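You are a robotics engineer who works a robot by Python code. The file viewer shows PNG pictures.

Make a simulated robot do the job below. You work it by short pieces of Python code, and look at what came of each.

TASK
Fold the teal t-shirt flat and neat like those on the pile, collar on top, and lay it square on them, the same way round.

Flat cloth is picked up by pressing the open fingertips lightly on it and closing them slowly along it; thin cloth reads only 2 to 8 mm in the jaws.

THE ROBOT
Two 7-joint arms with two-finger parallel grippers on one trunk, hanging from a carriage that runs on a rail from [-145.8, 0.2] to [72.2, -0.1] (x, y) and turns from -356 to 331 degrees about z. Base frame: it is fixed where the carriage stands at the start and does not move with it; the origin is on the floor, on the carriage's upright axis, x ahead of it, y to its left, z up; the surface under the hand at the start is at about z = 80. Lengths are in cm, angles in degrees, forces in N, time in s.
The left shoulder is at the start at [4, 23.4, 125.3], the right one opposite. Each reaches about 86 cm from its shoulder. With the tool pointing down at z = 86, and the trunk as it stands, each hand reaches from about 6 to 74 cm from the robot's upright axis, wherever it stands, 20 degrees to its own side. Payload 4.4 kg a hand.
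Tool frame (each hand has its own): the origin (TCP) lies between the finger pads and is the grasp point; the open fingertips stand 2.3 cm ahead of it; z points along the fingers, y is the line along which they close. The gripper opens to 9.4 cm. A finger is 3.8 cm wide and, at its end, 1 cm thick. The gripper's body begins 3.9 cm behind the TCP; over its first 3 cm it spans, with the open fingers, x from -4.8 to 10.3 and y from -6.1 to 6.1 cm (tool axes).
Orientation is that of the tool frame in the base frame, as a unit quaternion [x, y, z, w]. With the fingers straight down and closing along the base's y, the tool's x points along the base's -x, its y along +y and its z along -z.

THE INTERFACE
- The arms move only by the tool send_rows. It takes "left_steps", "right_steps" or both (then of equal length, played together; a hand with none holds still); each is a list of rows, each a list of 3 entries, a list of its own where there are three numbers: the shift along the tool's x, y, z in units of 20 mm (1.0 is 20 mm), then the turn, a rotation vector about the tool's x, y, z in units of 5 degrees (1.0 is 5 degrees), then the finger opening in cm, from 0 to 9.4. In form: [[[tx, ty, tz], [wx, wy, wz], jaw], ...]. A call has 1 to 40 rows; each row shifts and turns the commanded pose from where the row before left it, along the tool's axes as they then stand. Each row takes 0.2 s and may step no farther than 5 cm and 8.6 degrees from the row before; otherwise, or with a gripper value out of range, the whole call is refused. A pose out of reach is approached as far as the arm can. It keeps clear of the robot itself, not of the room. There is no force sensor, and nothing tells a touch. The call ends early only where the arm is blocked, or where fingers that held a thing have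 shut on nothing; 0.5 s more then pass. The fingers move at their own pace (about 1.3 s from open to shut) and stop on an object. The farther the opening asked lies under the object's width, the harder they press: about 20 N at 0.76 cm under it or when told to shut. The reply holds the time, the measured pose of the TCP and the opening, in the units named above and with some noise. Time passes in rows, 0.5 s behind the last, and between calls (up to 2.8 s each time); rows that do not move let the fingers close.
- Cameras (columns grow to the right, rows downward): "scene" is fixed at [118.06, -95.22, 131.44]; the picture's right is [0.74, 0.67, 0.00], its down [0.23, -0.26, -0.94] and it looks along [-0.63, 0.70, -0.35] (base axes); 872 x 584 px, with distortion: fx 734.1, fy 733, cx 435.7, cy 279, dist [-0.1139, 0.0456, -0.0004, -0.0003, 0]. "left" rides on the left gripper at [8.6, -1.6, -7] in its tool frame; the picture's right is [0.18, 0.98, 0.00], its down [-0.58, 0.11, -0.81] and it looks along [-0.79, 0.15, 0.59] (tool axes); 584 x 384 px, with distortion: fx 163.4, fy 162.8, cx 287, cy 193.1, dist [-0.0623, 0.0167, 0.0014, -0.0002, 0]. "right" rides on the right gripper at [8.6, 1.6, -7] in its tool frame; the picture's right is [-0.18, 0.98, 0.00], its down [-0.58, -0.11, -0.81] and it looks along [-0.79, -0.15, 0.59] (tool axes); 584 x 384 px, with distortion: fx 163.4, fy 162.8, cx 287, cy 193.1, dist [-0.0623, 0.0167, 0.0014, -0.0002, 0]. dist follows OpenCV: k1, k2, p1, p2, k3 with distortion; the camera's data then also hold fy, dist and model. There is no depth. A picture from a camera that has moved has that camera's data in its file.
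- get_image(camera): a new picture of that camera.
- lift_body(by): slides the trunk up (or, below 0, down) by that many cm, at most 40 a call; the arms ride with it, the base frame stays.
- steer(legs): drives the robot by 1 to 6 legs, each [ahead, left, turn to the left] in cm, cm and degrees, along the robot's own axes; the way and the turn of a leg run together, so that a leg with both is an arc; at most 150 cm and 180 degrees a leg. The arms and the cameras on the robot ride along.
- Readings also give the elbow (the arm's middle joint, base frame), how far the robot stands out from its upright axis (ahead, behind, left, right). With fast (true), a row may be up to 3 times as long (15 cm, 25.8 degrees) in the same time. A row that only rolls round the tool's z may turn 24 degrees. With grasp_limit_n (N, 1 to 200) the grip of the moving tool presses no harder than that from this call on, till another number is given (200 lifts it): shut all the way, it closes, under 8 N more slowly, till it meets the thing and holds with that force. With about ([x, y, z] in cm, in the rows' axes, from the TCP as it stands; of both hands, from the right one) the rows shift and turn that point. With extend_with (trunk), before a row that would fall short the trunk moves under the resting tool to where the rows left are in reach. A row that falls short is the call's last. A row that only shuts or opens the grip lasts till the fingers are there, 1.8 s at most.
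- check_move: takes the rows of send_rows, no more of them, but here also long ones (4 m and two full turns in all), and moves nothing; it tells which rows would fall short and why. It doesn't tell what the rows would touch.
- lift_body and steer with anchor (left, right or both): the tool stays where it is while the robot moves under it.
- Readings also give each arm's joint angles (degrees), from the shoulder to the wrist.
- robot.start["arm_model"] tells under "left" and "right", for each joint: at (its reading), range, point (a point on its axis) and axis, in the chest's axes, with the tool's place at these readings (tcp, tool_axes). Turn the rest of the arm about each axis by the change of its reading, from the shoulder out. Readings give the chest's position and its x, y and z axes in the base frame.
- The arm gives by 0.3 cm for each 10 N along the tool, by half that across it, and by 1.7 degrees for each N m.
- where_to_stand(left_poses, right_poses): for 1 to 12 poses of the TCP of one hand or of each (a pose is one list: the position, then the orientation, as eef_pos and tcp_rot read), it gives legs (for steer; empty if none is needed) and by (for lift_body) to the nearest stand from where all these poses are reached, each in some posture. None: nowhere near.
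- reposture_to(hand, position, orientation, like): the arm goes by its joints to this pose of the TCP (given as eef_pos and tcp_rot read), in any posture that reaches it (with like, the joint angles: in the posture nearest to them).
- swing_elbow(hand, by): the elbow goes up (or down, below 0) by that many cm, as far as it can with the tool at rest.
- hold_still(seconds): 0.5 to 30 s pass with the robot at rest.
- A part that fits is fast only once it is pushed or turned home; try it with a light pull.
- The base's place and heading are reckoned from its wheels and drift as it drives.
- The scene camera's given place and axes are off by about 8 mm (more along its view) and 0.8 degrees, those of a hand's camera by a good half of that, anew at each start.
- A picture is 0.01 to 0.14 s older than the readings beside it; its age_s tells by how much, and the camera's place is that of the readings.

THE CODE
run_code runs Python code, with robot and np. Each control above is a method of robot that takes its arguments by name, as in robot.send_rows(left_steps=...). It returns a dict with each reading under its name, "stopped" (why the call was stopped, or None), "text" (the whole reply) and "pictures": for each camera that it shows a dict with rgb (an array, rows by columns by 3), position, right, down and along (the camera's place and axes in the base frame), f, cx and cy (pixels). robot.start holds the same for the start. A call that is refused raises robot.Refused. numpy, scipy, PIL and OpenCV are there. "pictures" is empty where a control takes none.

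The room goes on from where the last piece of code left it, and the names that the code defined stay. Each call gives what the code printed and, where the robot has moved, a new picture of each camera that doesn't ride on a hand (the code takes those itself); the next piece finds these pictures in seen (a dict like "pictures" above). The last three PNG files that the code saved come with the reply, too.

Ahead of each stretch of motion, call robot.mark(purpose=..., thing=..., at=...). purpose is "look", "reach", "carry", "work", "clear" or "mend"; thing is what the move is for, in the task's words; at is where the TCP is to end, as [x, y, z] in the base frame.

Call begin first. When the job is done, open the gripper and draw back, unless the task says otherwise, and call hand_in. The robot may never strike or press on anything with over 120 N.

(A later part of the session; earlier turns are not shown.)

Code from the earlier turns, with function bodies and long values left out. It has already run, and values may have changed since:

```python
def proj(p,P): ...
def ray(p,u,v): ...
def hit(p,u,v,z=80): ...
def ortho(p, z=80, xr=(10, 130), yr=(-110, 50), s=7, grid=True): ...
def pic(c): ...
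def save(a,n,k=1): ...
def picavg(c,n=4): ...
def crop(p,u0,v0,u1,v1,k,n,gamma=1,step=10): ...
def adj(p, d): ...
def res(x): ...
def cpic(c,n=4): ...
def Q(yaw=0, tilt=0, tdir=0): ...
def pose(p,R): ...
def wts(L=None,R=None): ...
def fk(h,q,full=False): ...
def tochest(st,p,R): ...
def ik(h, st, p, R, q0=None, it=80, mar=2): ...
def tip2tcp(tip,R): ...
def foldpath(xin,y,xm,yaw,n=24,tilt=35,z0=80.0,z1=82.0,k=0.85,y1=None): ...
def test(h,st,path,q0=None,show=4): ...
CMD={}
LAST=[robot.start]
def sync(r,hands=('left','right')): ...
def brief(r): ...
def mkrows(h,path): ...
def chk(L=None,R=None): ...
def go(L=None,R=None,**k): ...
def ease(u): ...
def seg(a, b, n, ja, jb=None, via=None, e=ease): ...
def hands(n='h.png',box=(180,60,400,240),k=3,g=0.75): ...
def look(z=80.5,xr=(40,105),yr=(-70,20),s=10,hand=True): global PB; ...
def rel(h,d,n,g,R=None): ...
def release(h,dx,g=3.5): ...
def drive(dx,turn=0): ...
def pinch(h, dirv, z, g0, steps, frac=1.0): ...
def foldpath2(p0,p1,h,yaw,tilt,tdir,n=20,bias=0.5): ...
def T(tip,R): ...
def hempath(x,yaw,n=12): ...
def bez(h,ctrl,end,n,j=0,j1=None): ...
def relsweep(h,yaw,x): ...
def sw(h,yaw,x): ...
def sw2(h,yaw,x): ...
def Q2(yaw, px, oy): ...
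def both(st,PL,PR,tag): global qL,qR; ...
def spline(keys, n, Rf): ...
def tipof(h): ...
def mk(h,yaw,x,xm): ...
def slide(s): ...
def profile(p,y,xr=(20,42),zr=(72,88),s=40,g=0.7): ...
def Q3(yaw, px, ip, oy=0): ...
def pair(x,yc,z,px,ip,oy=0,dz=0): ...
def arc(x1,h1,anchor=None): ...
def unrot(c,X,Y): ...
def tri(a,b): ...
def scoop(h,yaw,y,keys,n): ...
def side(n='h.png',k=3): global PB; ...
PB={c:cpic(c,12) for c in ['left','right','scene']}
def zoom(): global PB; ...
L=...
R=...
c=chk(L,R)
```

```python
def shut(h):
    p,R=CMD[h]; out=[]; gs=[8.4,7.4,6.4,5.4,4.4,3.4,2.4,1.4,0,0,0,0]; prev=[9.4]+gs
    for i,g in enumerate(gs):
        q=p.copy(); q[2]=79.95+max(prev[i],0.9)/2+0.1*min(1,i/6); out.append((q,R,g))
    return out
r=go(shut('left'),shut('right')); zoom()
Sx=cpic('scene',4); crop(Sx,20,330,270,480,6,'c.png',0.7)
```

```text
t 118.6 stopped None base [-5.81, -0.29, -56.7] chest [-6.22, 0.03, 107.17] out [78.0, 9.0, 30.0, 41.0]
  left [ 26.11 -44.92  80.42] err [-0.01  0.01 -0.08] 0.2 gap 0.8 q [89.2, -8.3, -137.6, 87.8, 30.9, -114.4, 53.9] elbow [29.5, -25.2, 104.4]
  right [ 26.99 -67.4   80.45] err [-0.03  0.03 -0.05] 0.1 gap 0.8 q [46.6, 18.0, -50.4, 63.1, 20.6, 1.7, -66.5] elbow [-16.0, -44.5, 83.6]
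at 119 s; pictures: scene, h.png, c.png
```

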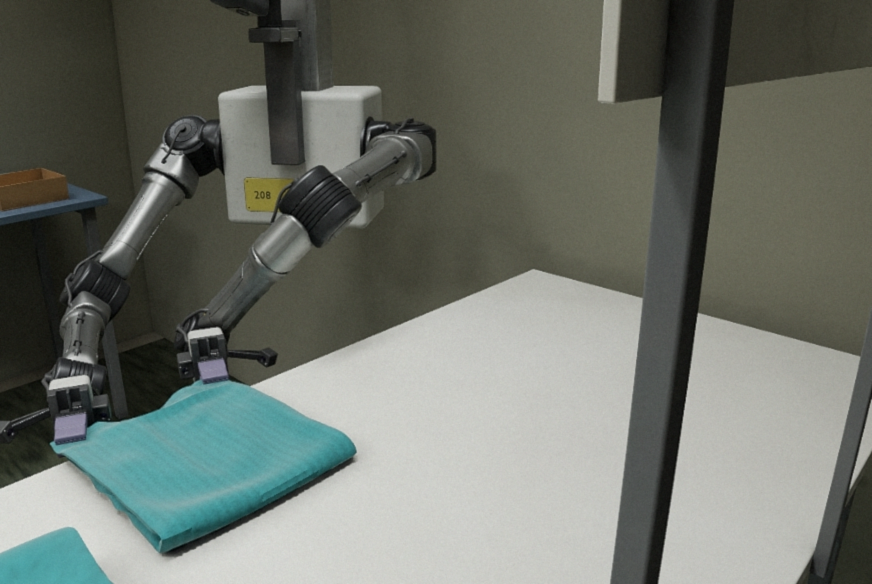

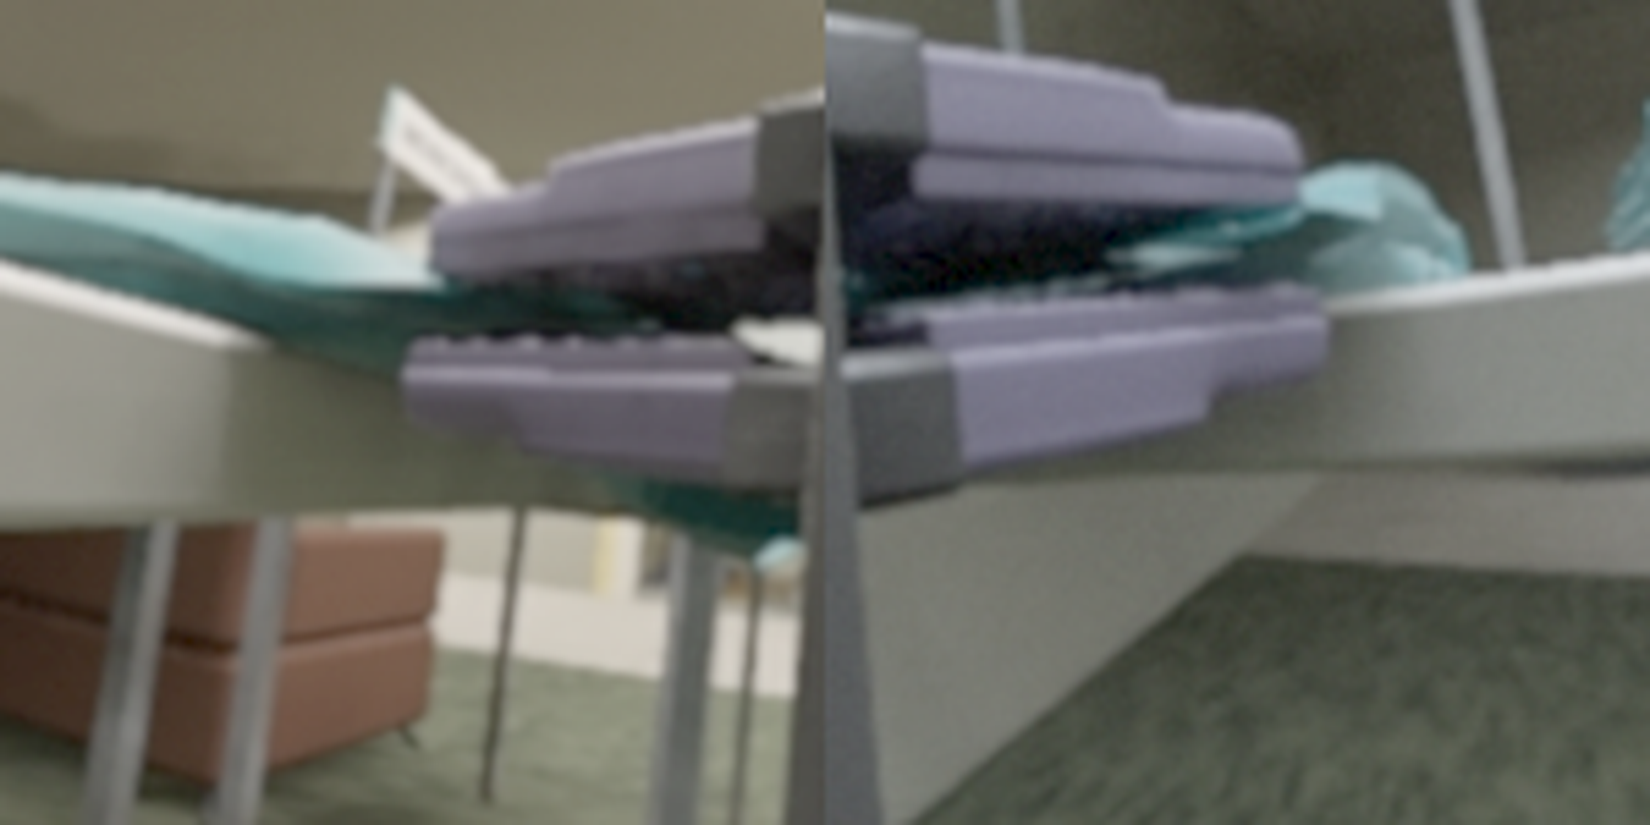

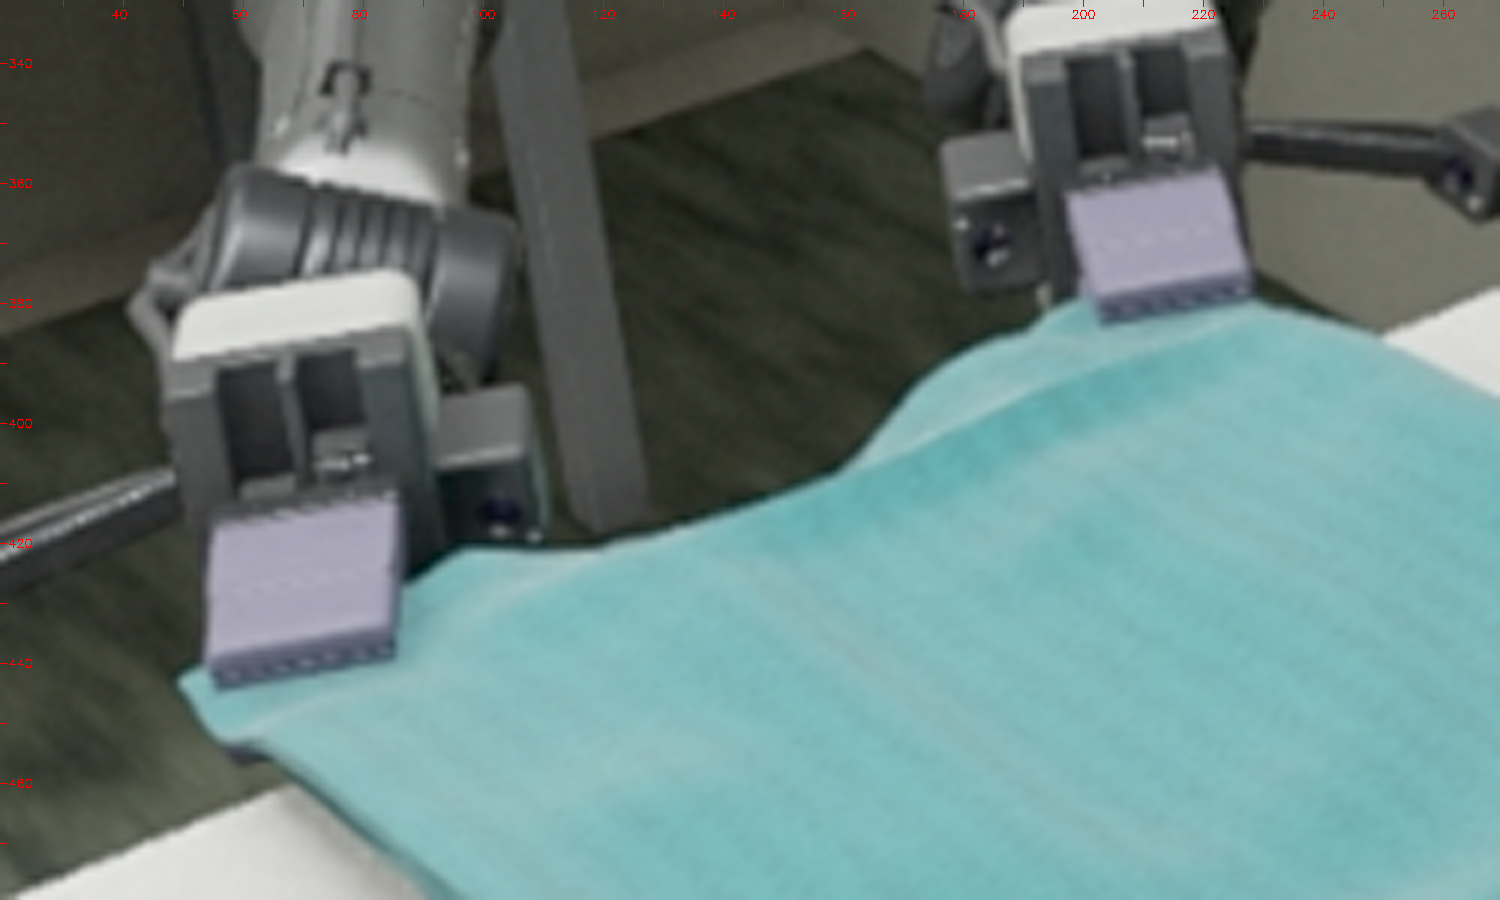

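```python
robot.mark(purpose='carry',thing='teal t-shirt (turn it over and bring it in line with the pile)',at=[3,-90.5,92.5])
tl,tr=tipof('left'),tipof('right'); print(tl,tr)
KR=[[0,*tr,0,90,0],[0.15,29.3,-68.4,90,0,62,0],[0.33,28,-68.4,102,0,28,0],[0.5,24,-70,110,0,8,0],[0.68,16,-78,107,0,0,8],[0.87,7,-88,98,0,-8,18],[1,3,-92.2,91,0,-12,25]]
offs=[tl-tr,(-0.8,22.5,0.4),(-0.4,22.5,0.8),(0,22.5,0.9),(0.5,22.4,0.9),(1.2,22.3,0.8),(1.8,22.2,0.4)]
KL=[[k[0],*(np.array(k[1:4])+o),*k[4:]] for k,o in zip(KR,offs)]
L=spline(KL,32,lambda px,oy:Q3(-90,px,25,oy)); R=spline(KR,32,lambda px,oy:Q3(90,px,25,oy))
for P,h in ((L,'left'),(R,'right')): print(max(np.linalg.norm(r_[1])*5 for r_ in mkrows(h,P)),max(np.linalg.norm(r_[0])*2 for r_ in mkrows(h,P)))
c=chk(L,R)
```

```text
[ 28.2 -45.9  80.5] [ 29.1 -68.4  80.5]
7.4729090588939995 3.3137984046106364
7.4729090588939995 3.3657401728000336
every row is in reach
at 119 s; pictures: scene
```

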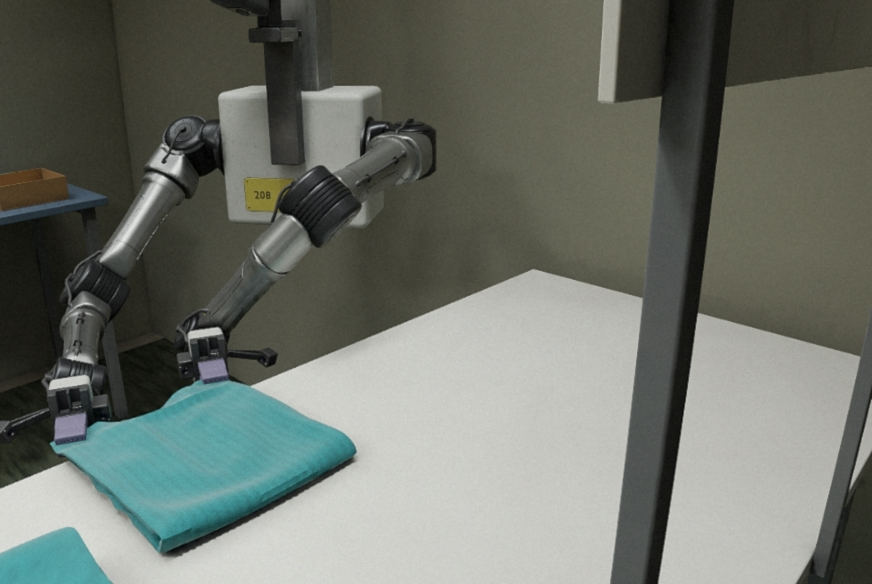

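```python
PL,PR=L,R
r=go(PL[:14],PR[:14])
def raw(n='hands.png'):
    global PB
    PB={c:cpic(c,4) for c in ['left','right','scene']}
    save(np.hstack([(255*(PB[c]['rgb'][::-1,::-1]/255.)**0.7).astype(np.uint8) for c in ['left','right']]),n,1.6)
raw(); crop(PB['scene'],0,200,330,560,3,'c.png',0.75,20)
```

```text
t 122.6 stopped None base [-5.81, -0.29, -56.7] chest [-6.22, 0.03, 107.32] out [78.0, 9.0, 39.0, 36.0]
  left [ 25.66 -45.38 109.96] err [ 0.01  0.01 -0.05] 0.2 gap 0.76 q [108.5, 19.3, -86.7, 96.8, 79.6, -89.9, 40.3] elbow [42.39, -13.9, 119.0]
  right [ 25.88 -67.92 109.  ] err [ 0.04 -0.03 -0.14] 0.2 gap 0.8 q [98.4, 12.0, -76.1, 52.1, 67.3, -85.0, -104.5] elbow [-7.4, -49.5, 113.5]
at 125 s; pictures: scene, hands.png, c.png
```

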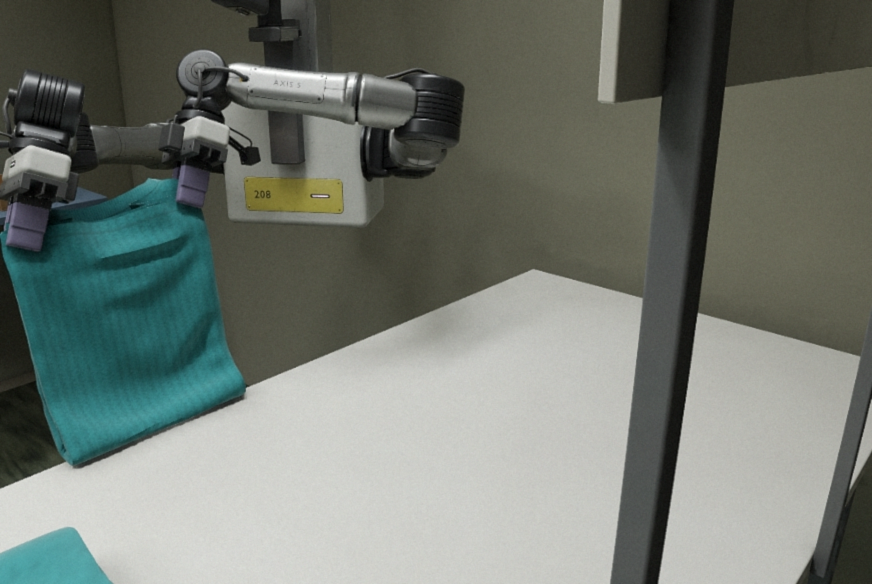

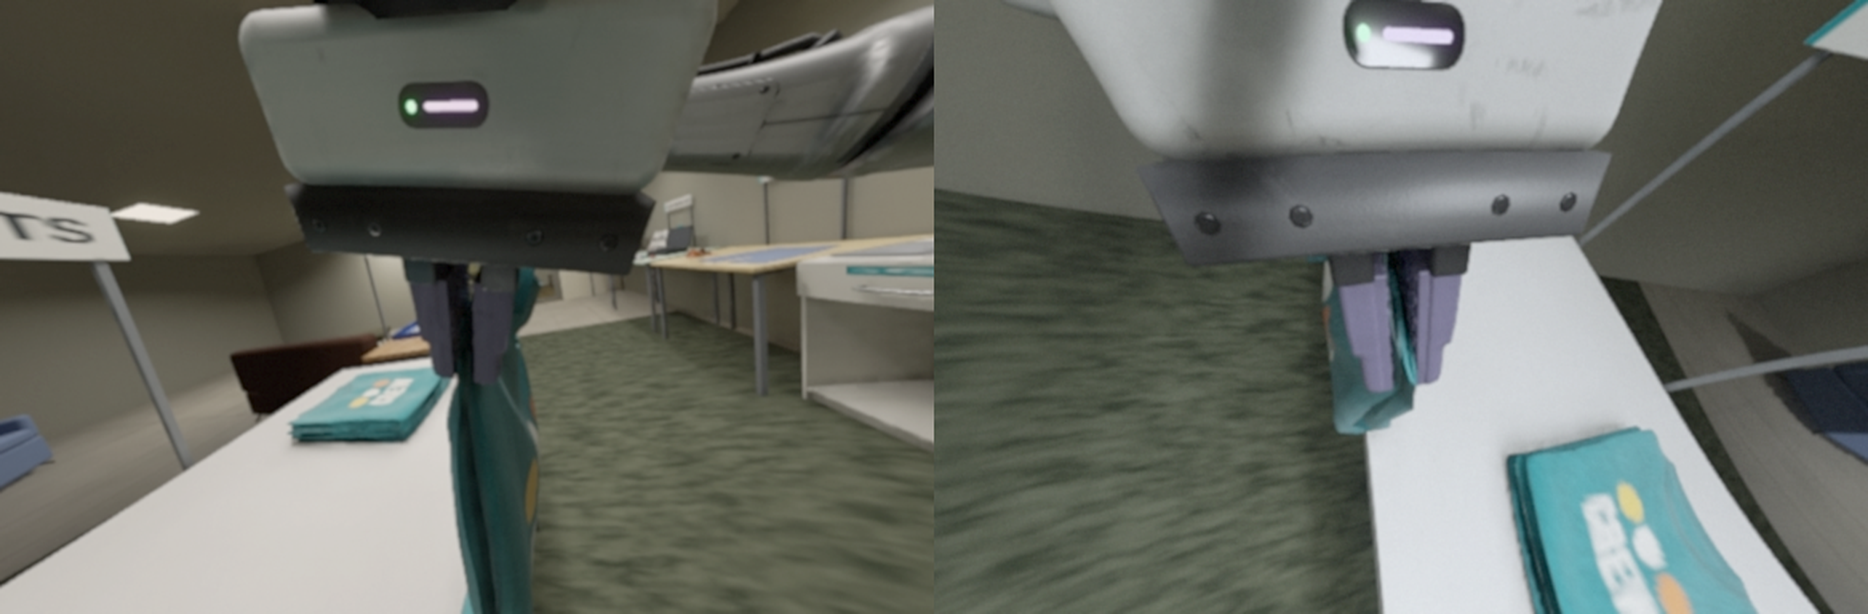

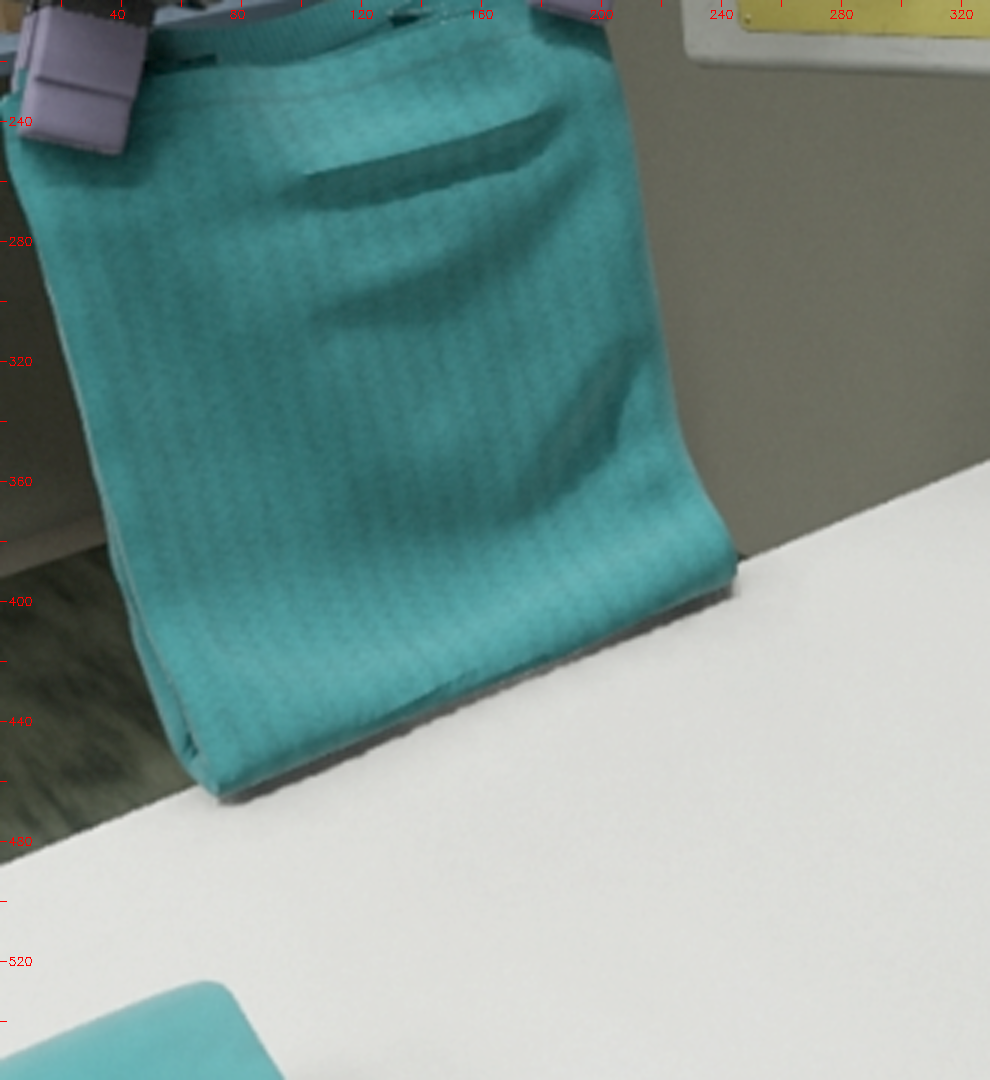

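```python
PV2=dict(PB)
r=go(PL[14:],PR[14:]); raw()
save(np.hstack([ortho(PV2[c],z=85.2,xr=(42,95),yr=(-115,-68),s=14) for c in ['left','right']]),'a.png')
```

```text
t 129.2 stopped None base [-5.81, -0.29, -56.7] chest [-6.19, 0.05, 107.44] out [84.0, 9.0, 31.0, 45.0]
  left [  5.27 -68.23  92.72] err [ 0.04  0.03 -0.12] 0.4 gap 0.76 q [83.8, -16.6, -87.8, 49.7, 60.5, -41.8, 43.3] elbow [23.3, -27.0, 103.8]
  right [  3.52 -90.44  92.33] err [ 0.09  0.02 -0.11] 0.2 gap 0.8 q [86.5, 22.0, -92.6, 31.3, 43.6, -61.5, -122.3] elbow [-13.1, -52.2, 105.1]
at 130 s; pictures: scene, hands.png, a.png
```

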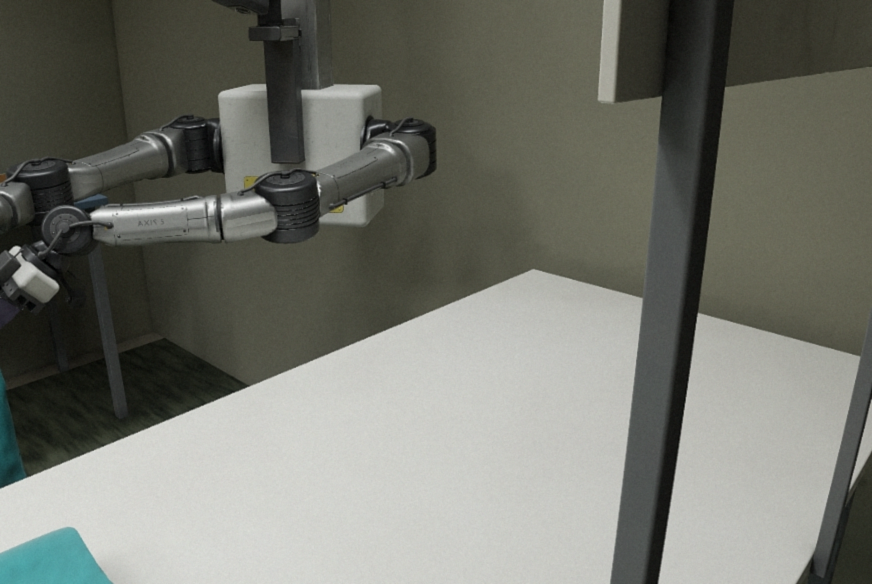

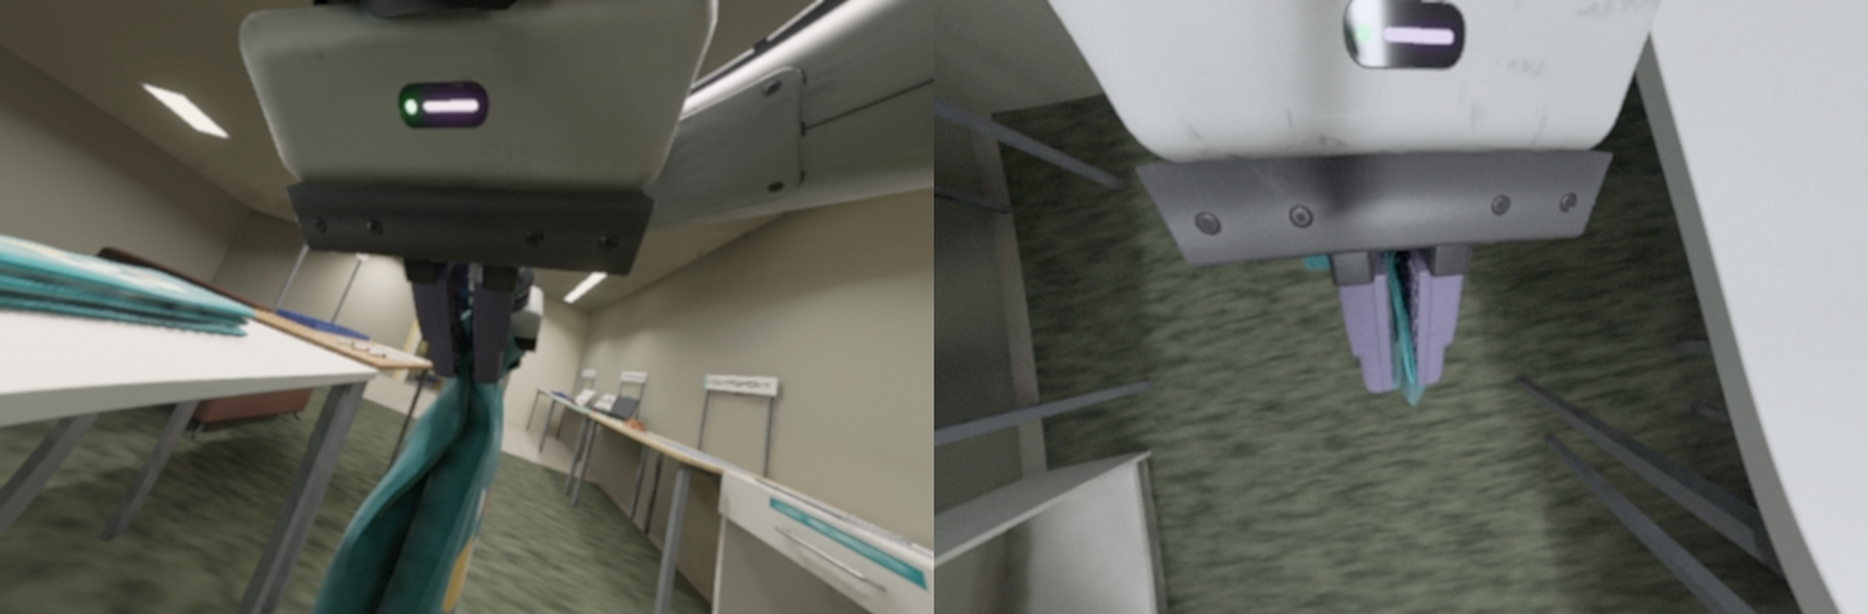

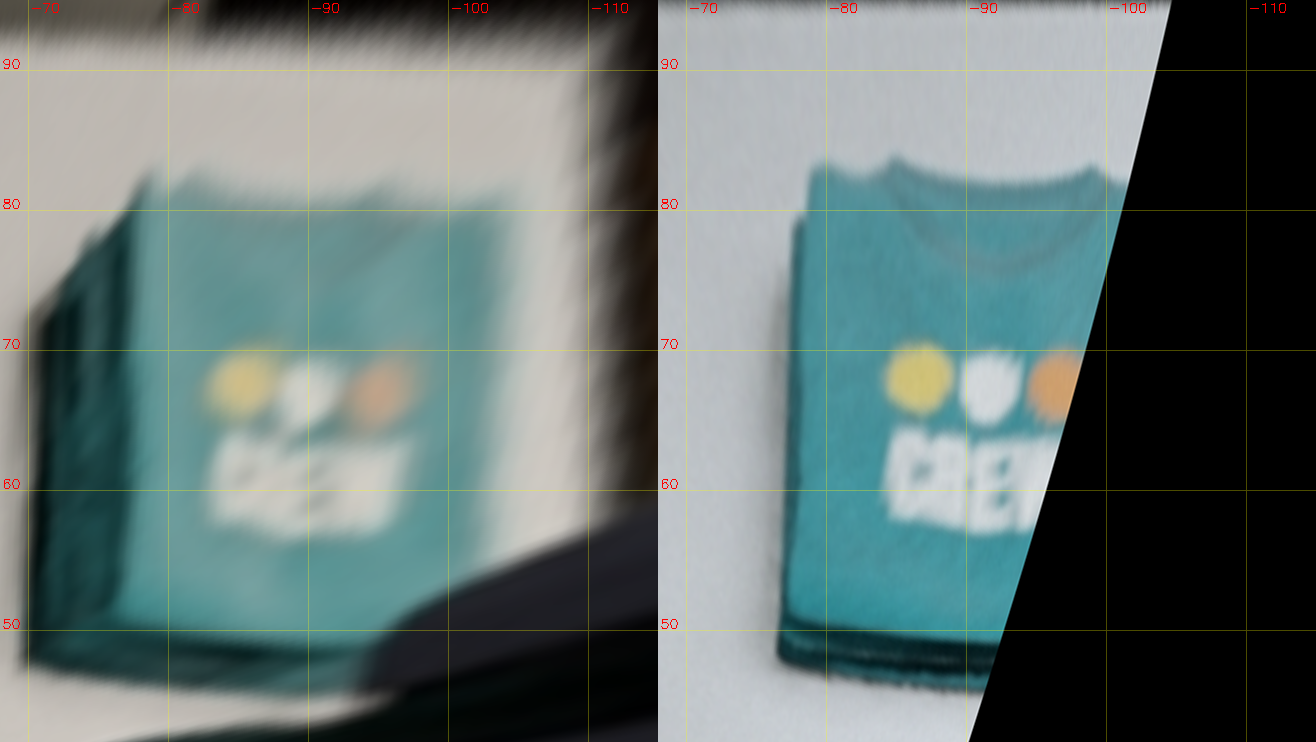

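```python
robot.mark(purpose='carry',thing='teal t-shirt (draw it face up onto the pile)',at=[67.9,-90.5,92.4])
r=drive(44); raw(); crop(PB['scene'],0,330,330,584,3.5,'c.png',0.75,20)
```

```text
t 132.9 stopped None base [36.62, 0.28, -56.1] chest [37.13, -0.02, 107.44] out [84.0, 9.0, 31.0, 45.0]
  left [ 49.05 -68.22  92.75] err [0. 0. 0.] 0.0 gap 0.76 q [83.8, -16.6, -87.8, 49.8, 60.5, -41.8, 43.3] elbow [66.8, -26.9, 103.8]
  right [ 47.44 -90.41  92.31] err [0. 0. 0.] 0.0 gap 0.8 q [86.5, 22.1, -92.7, 31.6, 43.5, -61.6, -122.1] elbow [30.4, -52.4, 105.1]
at 133 s; pictures: scene, hands.png, c.png
```

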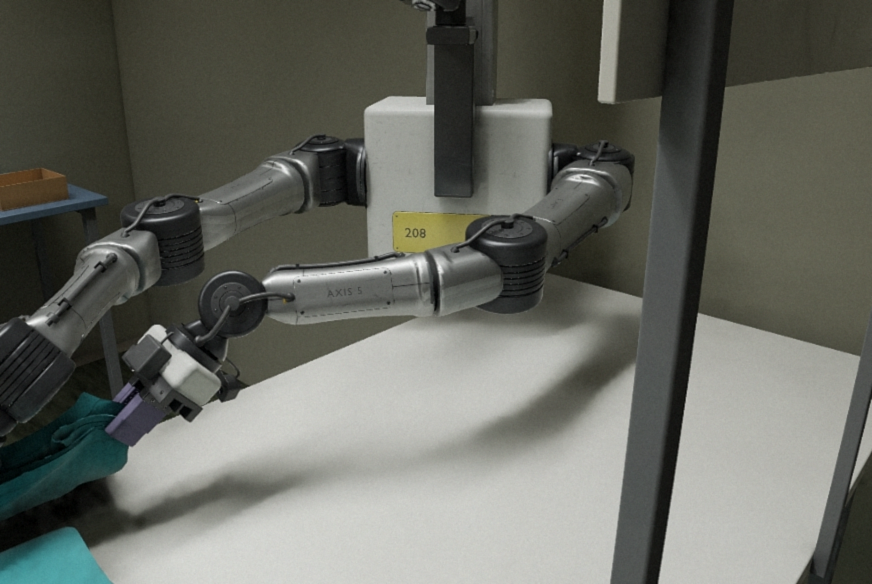

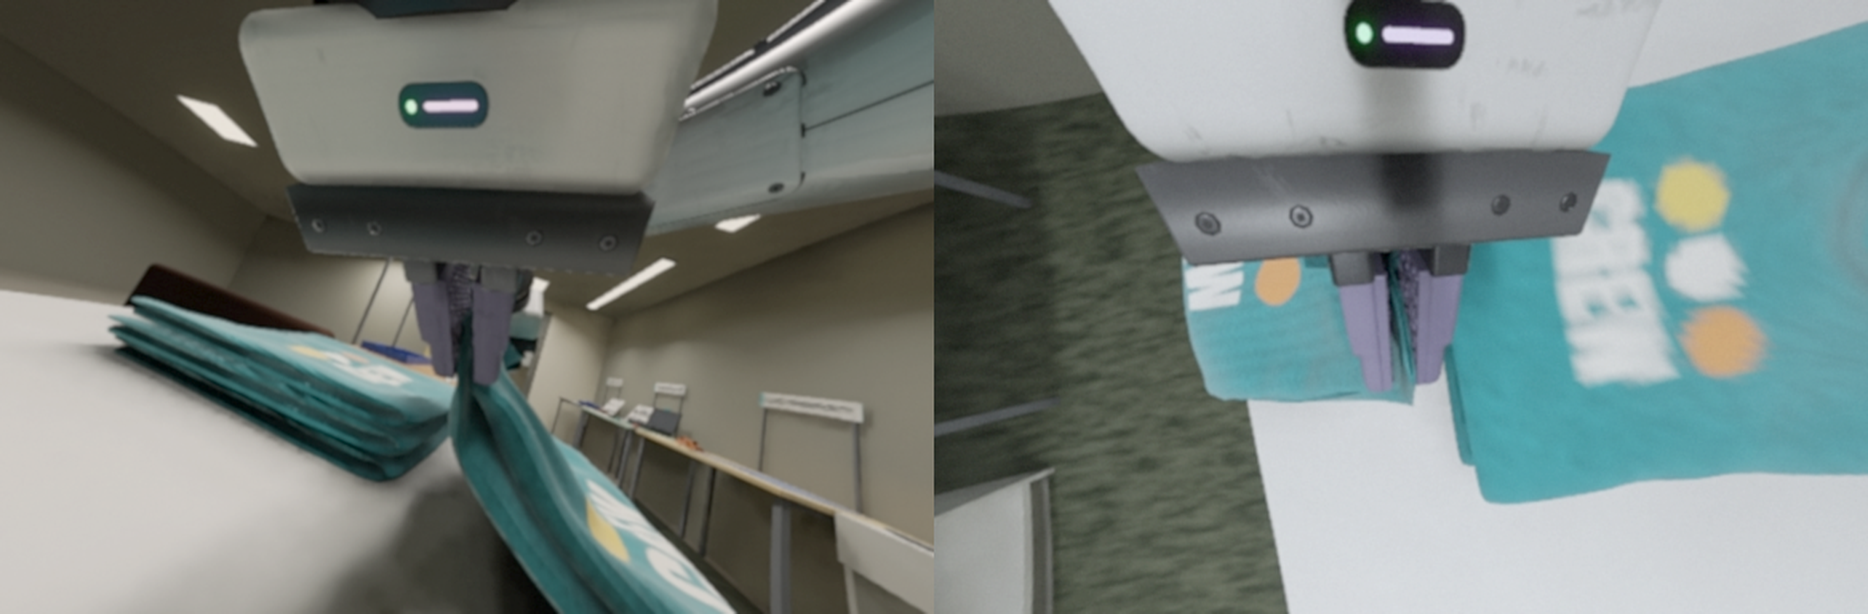

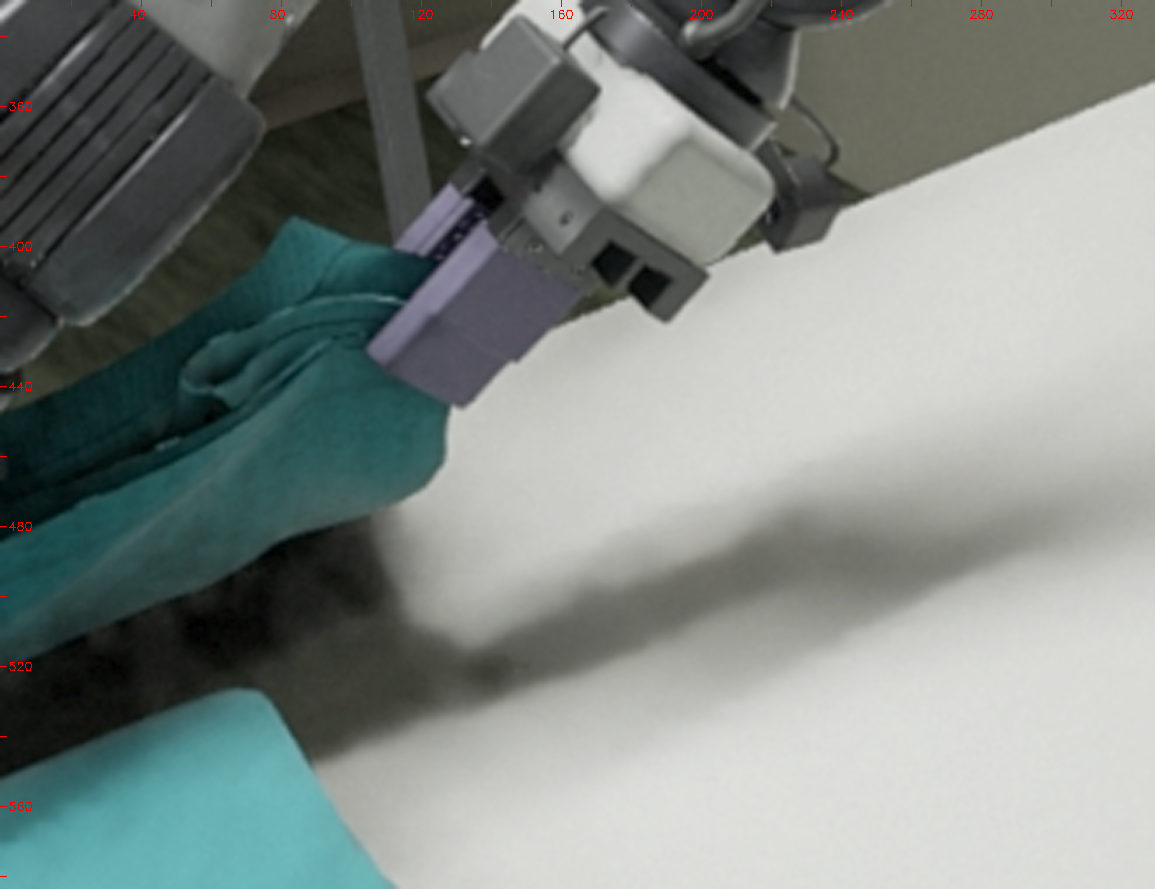

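```python
PV3=cpic('right',8); print(PV3['position'],LAST[0]['chest axes'])
save(ortho(PV3,z=84.9,xr=(25,92),yr=(-115,-65),s=16),'a.png')
```

```text
[ 47.95428444 -90.55114489 102.96256254] [[0.5563, -0.831, 0.0001], [0.831, 0.5563, 0.0004], [-0.0004, -0.0001, 1.0]]
at 133 s; pictures: a.png
```

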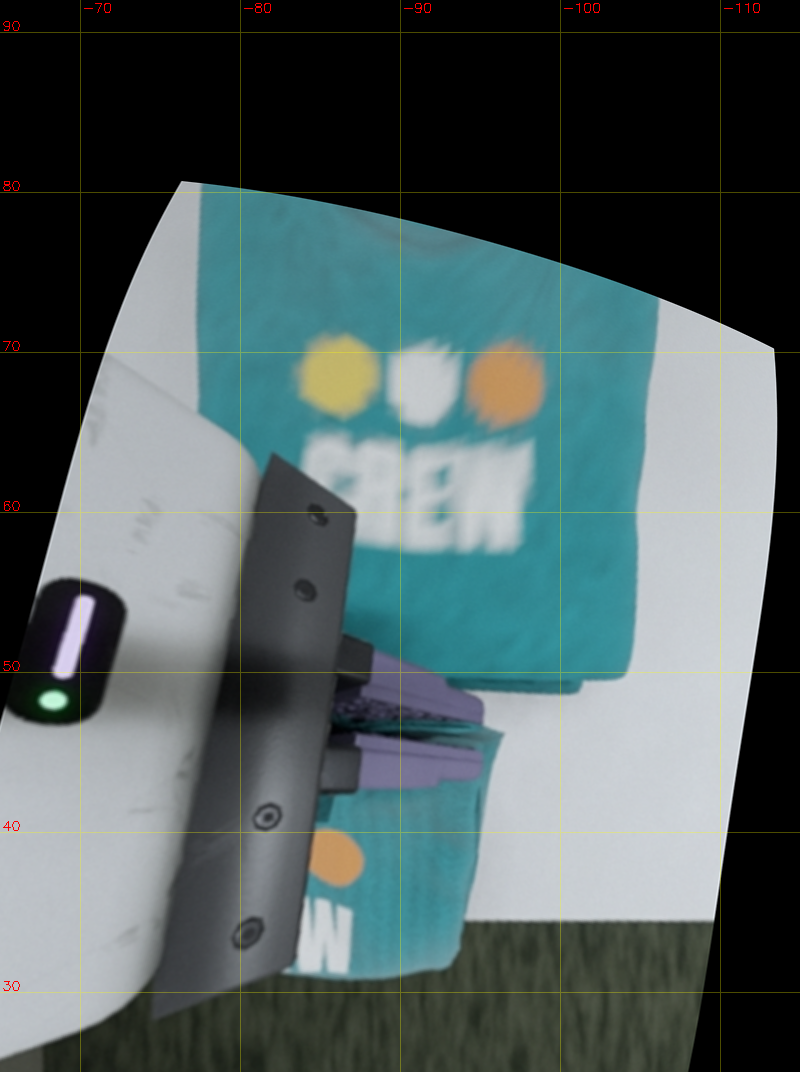

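```python
r=drive(20.5); raw(); crop(PB['scene'],0,330,330,584,3.5,'c.png',0.75,20)
save(ortho(PB['right'],z=86,xr=(25,95),yr=(-115,-60),s=14),'a.png')
```

```text
t 135.7 stopped None base [57.74, -0.0, -56.3] chest [57.77, -0.05, 107.45] out [84.0, 9.0, 30.0, 45.0]
  left [ 69.64 -68.26  92.75] err [0. 0. 0.] 0.0 gap 0.76 q [83.8, -16.5, -87.8, 49.8, 60.5, -41.8, 43.4] elbow [87.5, -26.9, 103.8]
  right [ 68.01 -90.45  92.31] err [0. 0. 0.] 0.0 gap 0.8 q [86.5, 22.1, -92.7, 31.6, 43.5, -61.6, -122.1] elbow [51.1, -52.4, 105.1]
at 136 s; pictures: scene, hands.png, c.png, a.png
```

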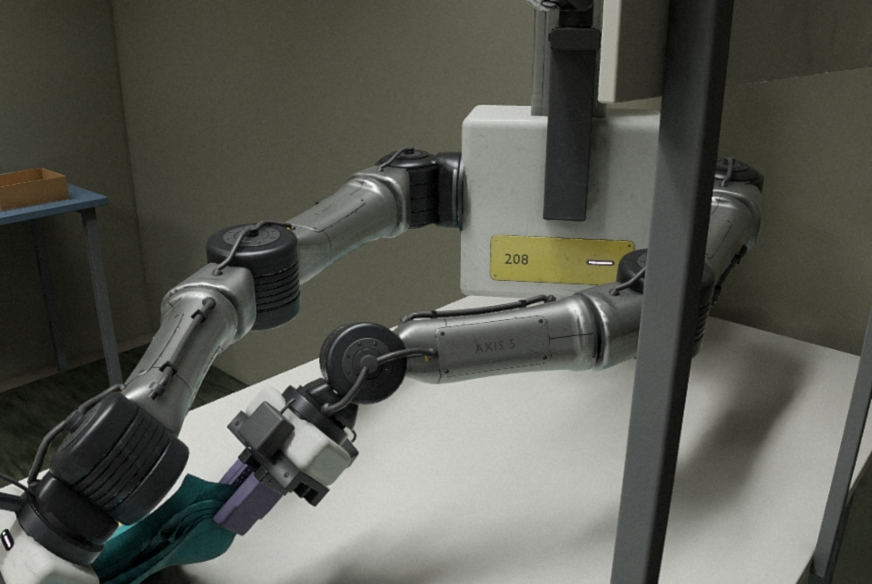

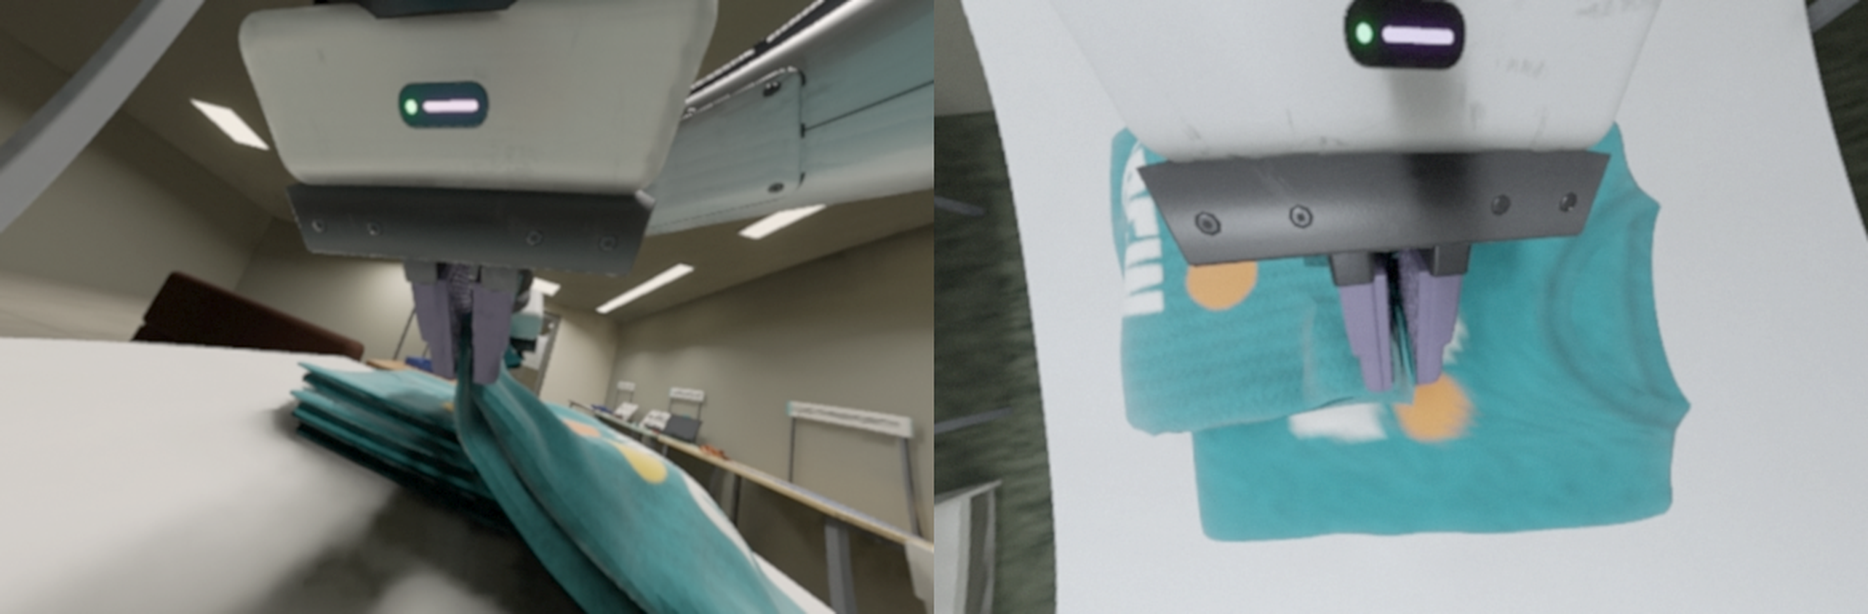

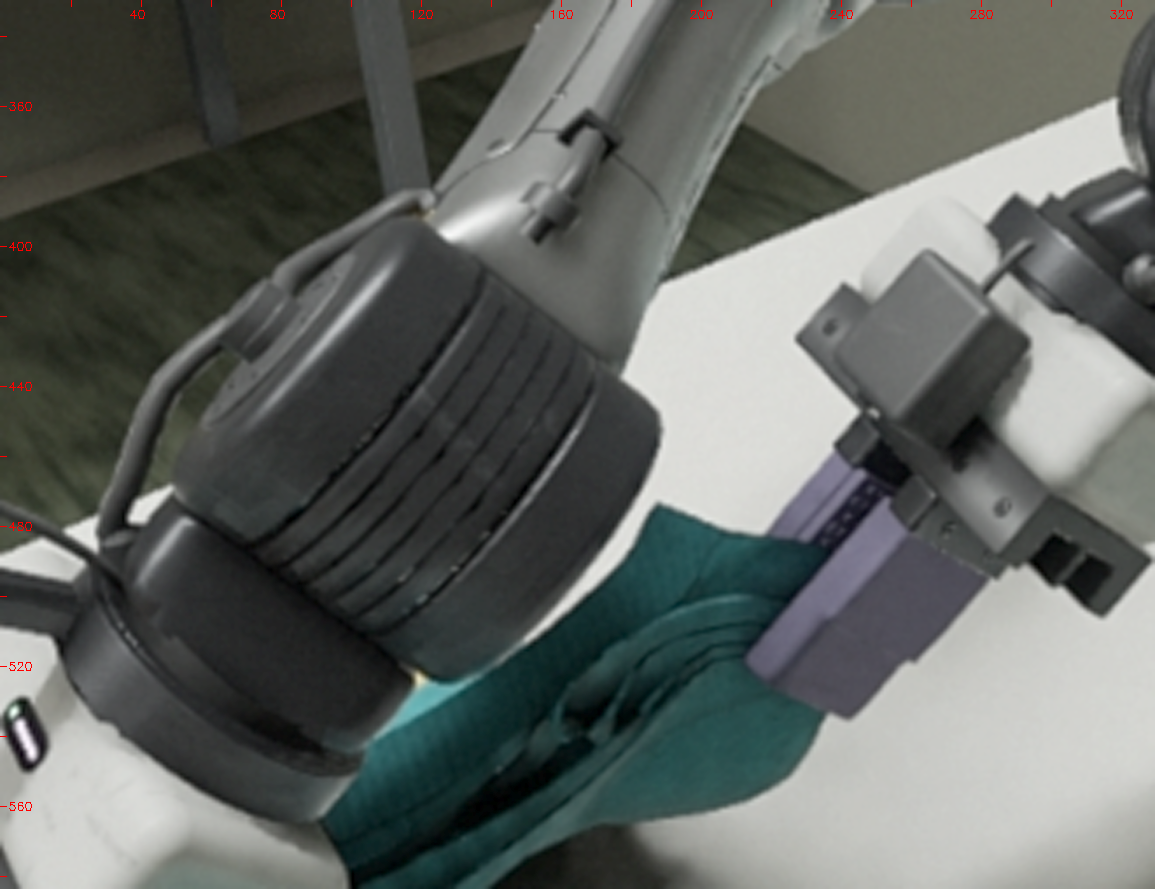

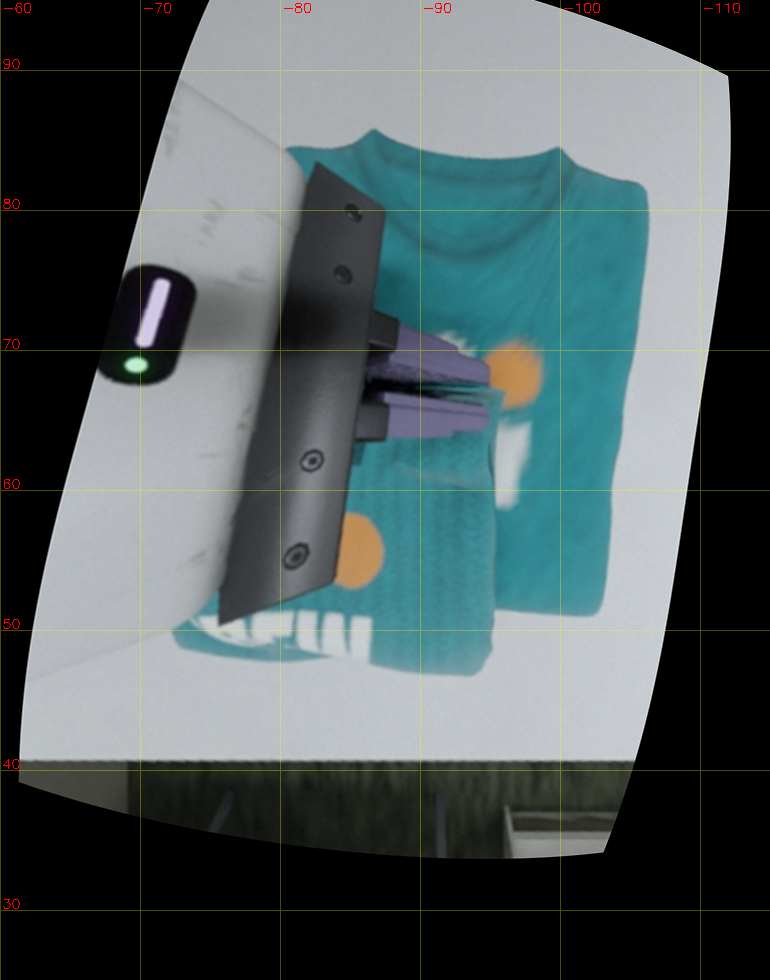

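```python
robot.mark(purpose='clear',thing='teal t-shirt (left hand lets go of the near shoulder)',at=[74,-67,90.5])
tl,tr=tipof('left'),tipof('right'); print(tl,tr)
L=spline([[0,*tl,0,-12,25],[1,71.8,-70.4,88.0,0,-35,22]],7,lambda px,oy:Q3(-90,px,25,oy))
R=spline([[0,*tr,0,-12,25],[1,tr[0]+1.2,tr[1],89.3,0,-12,25]],7,lambda px,oy:Q3(90,px,25,oy))
p,Rl,_=L[-1]; zt=Rl.apply([0,0,1])
for j,d in [(1.6,0),(2.8,0),(4.0,0.3),(4.5,1.0),(4.5,2.0),(4.5,3.0),(4.5,3.5)]:
    L.append((p-zt*d,Rl,j)); R.append(R[-1])
print(ik('left',(57.77,-56.2,107.45),L[-1][0],L[-1][1],LAST[0]['left_joint angles']))
c=chk(L,R)
if 'every row is in reach' in c['text']:
    r=go(L,R); raw(); save(ortho(PB['right'],z=86,xr=(25,95),yr=(-115,-60),s=14),'a.png')
```

```text
[ 69.22138198 -70.00440736  91.31062447] [ 67.58016898 -92.19260033  90.87174085]
(array([ 75.56482221,  -7.50298931, -75.67507844,  50.79680318,
        90.50379831, -38.12947533,  12.88823993]), np.float64(0.0014408683309690207), array([ 92.80374028, -24.39912111,  99.03848475]))
every row is in reach
t 139.6 stopped None base [57.76, -0.0, -56.3] chest [57.82, -0.06, 107.45] out [85.0, 9.0, 30.0, 44.0]
  left [ 74.85 -66.52  91.11] err [ 0.03 -0.01  0.04] 0.2 gap 4.52 q [73.9, -7.9, -71.8, 51.0, 86.7, -40.3, 12.9] elbow [92.5, -24.4, 98.2]
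  right [ 69.23 -90.44  90.74] err [0.02 0.01 0.  ] 0.3 gap 0.8 q [85.0, 18.1, -92.3, 24.8, 43.6, -58.9, -123.4] elbow [53.6, -51.5, 104.1]
at 140 s; pictures: scene, hands.png, a.png
```

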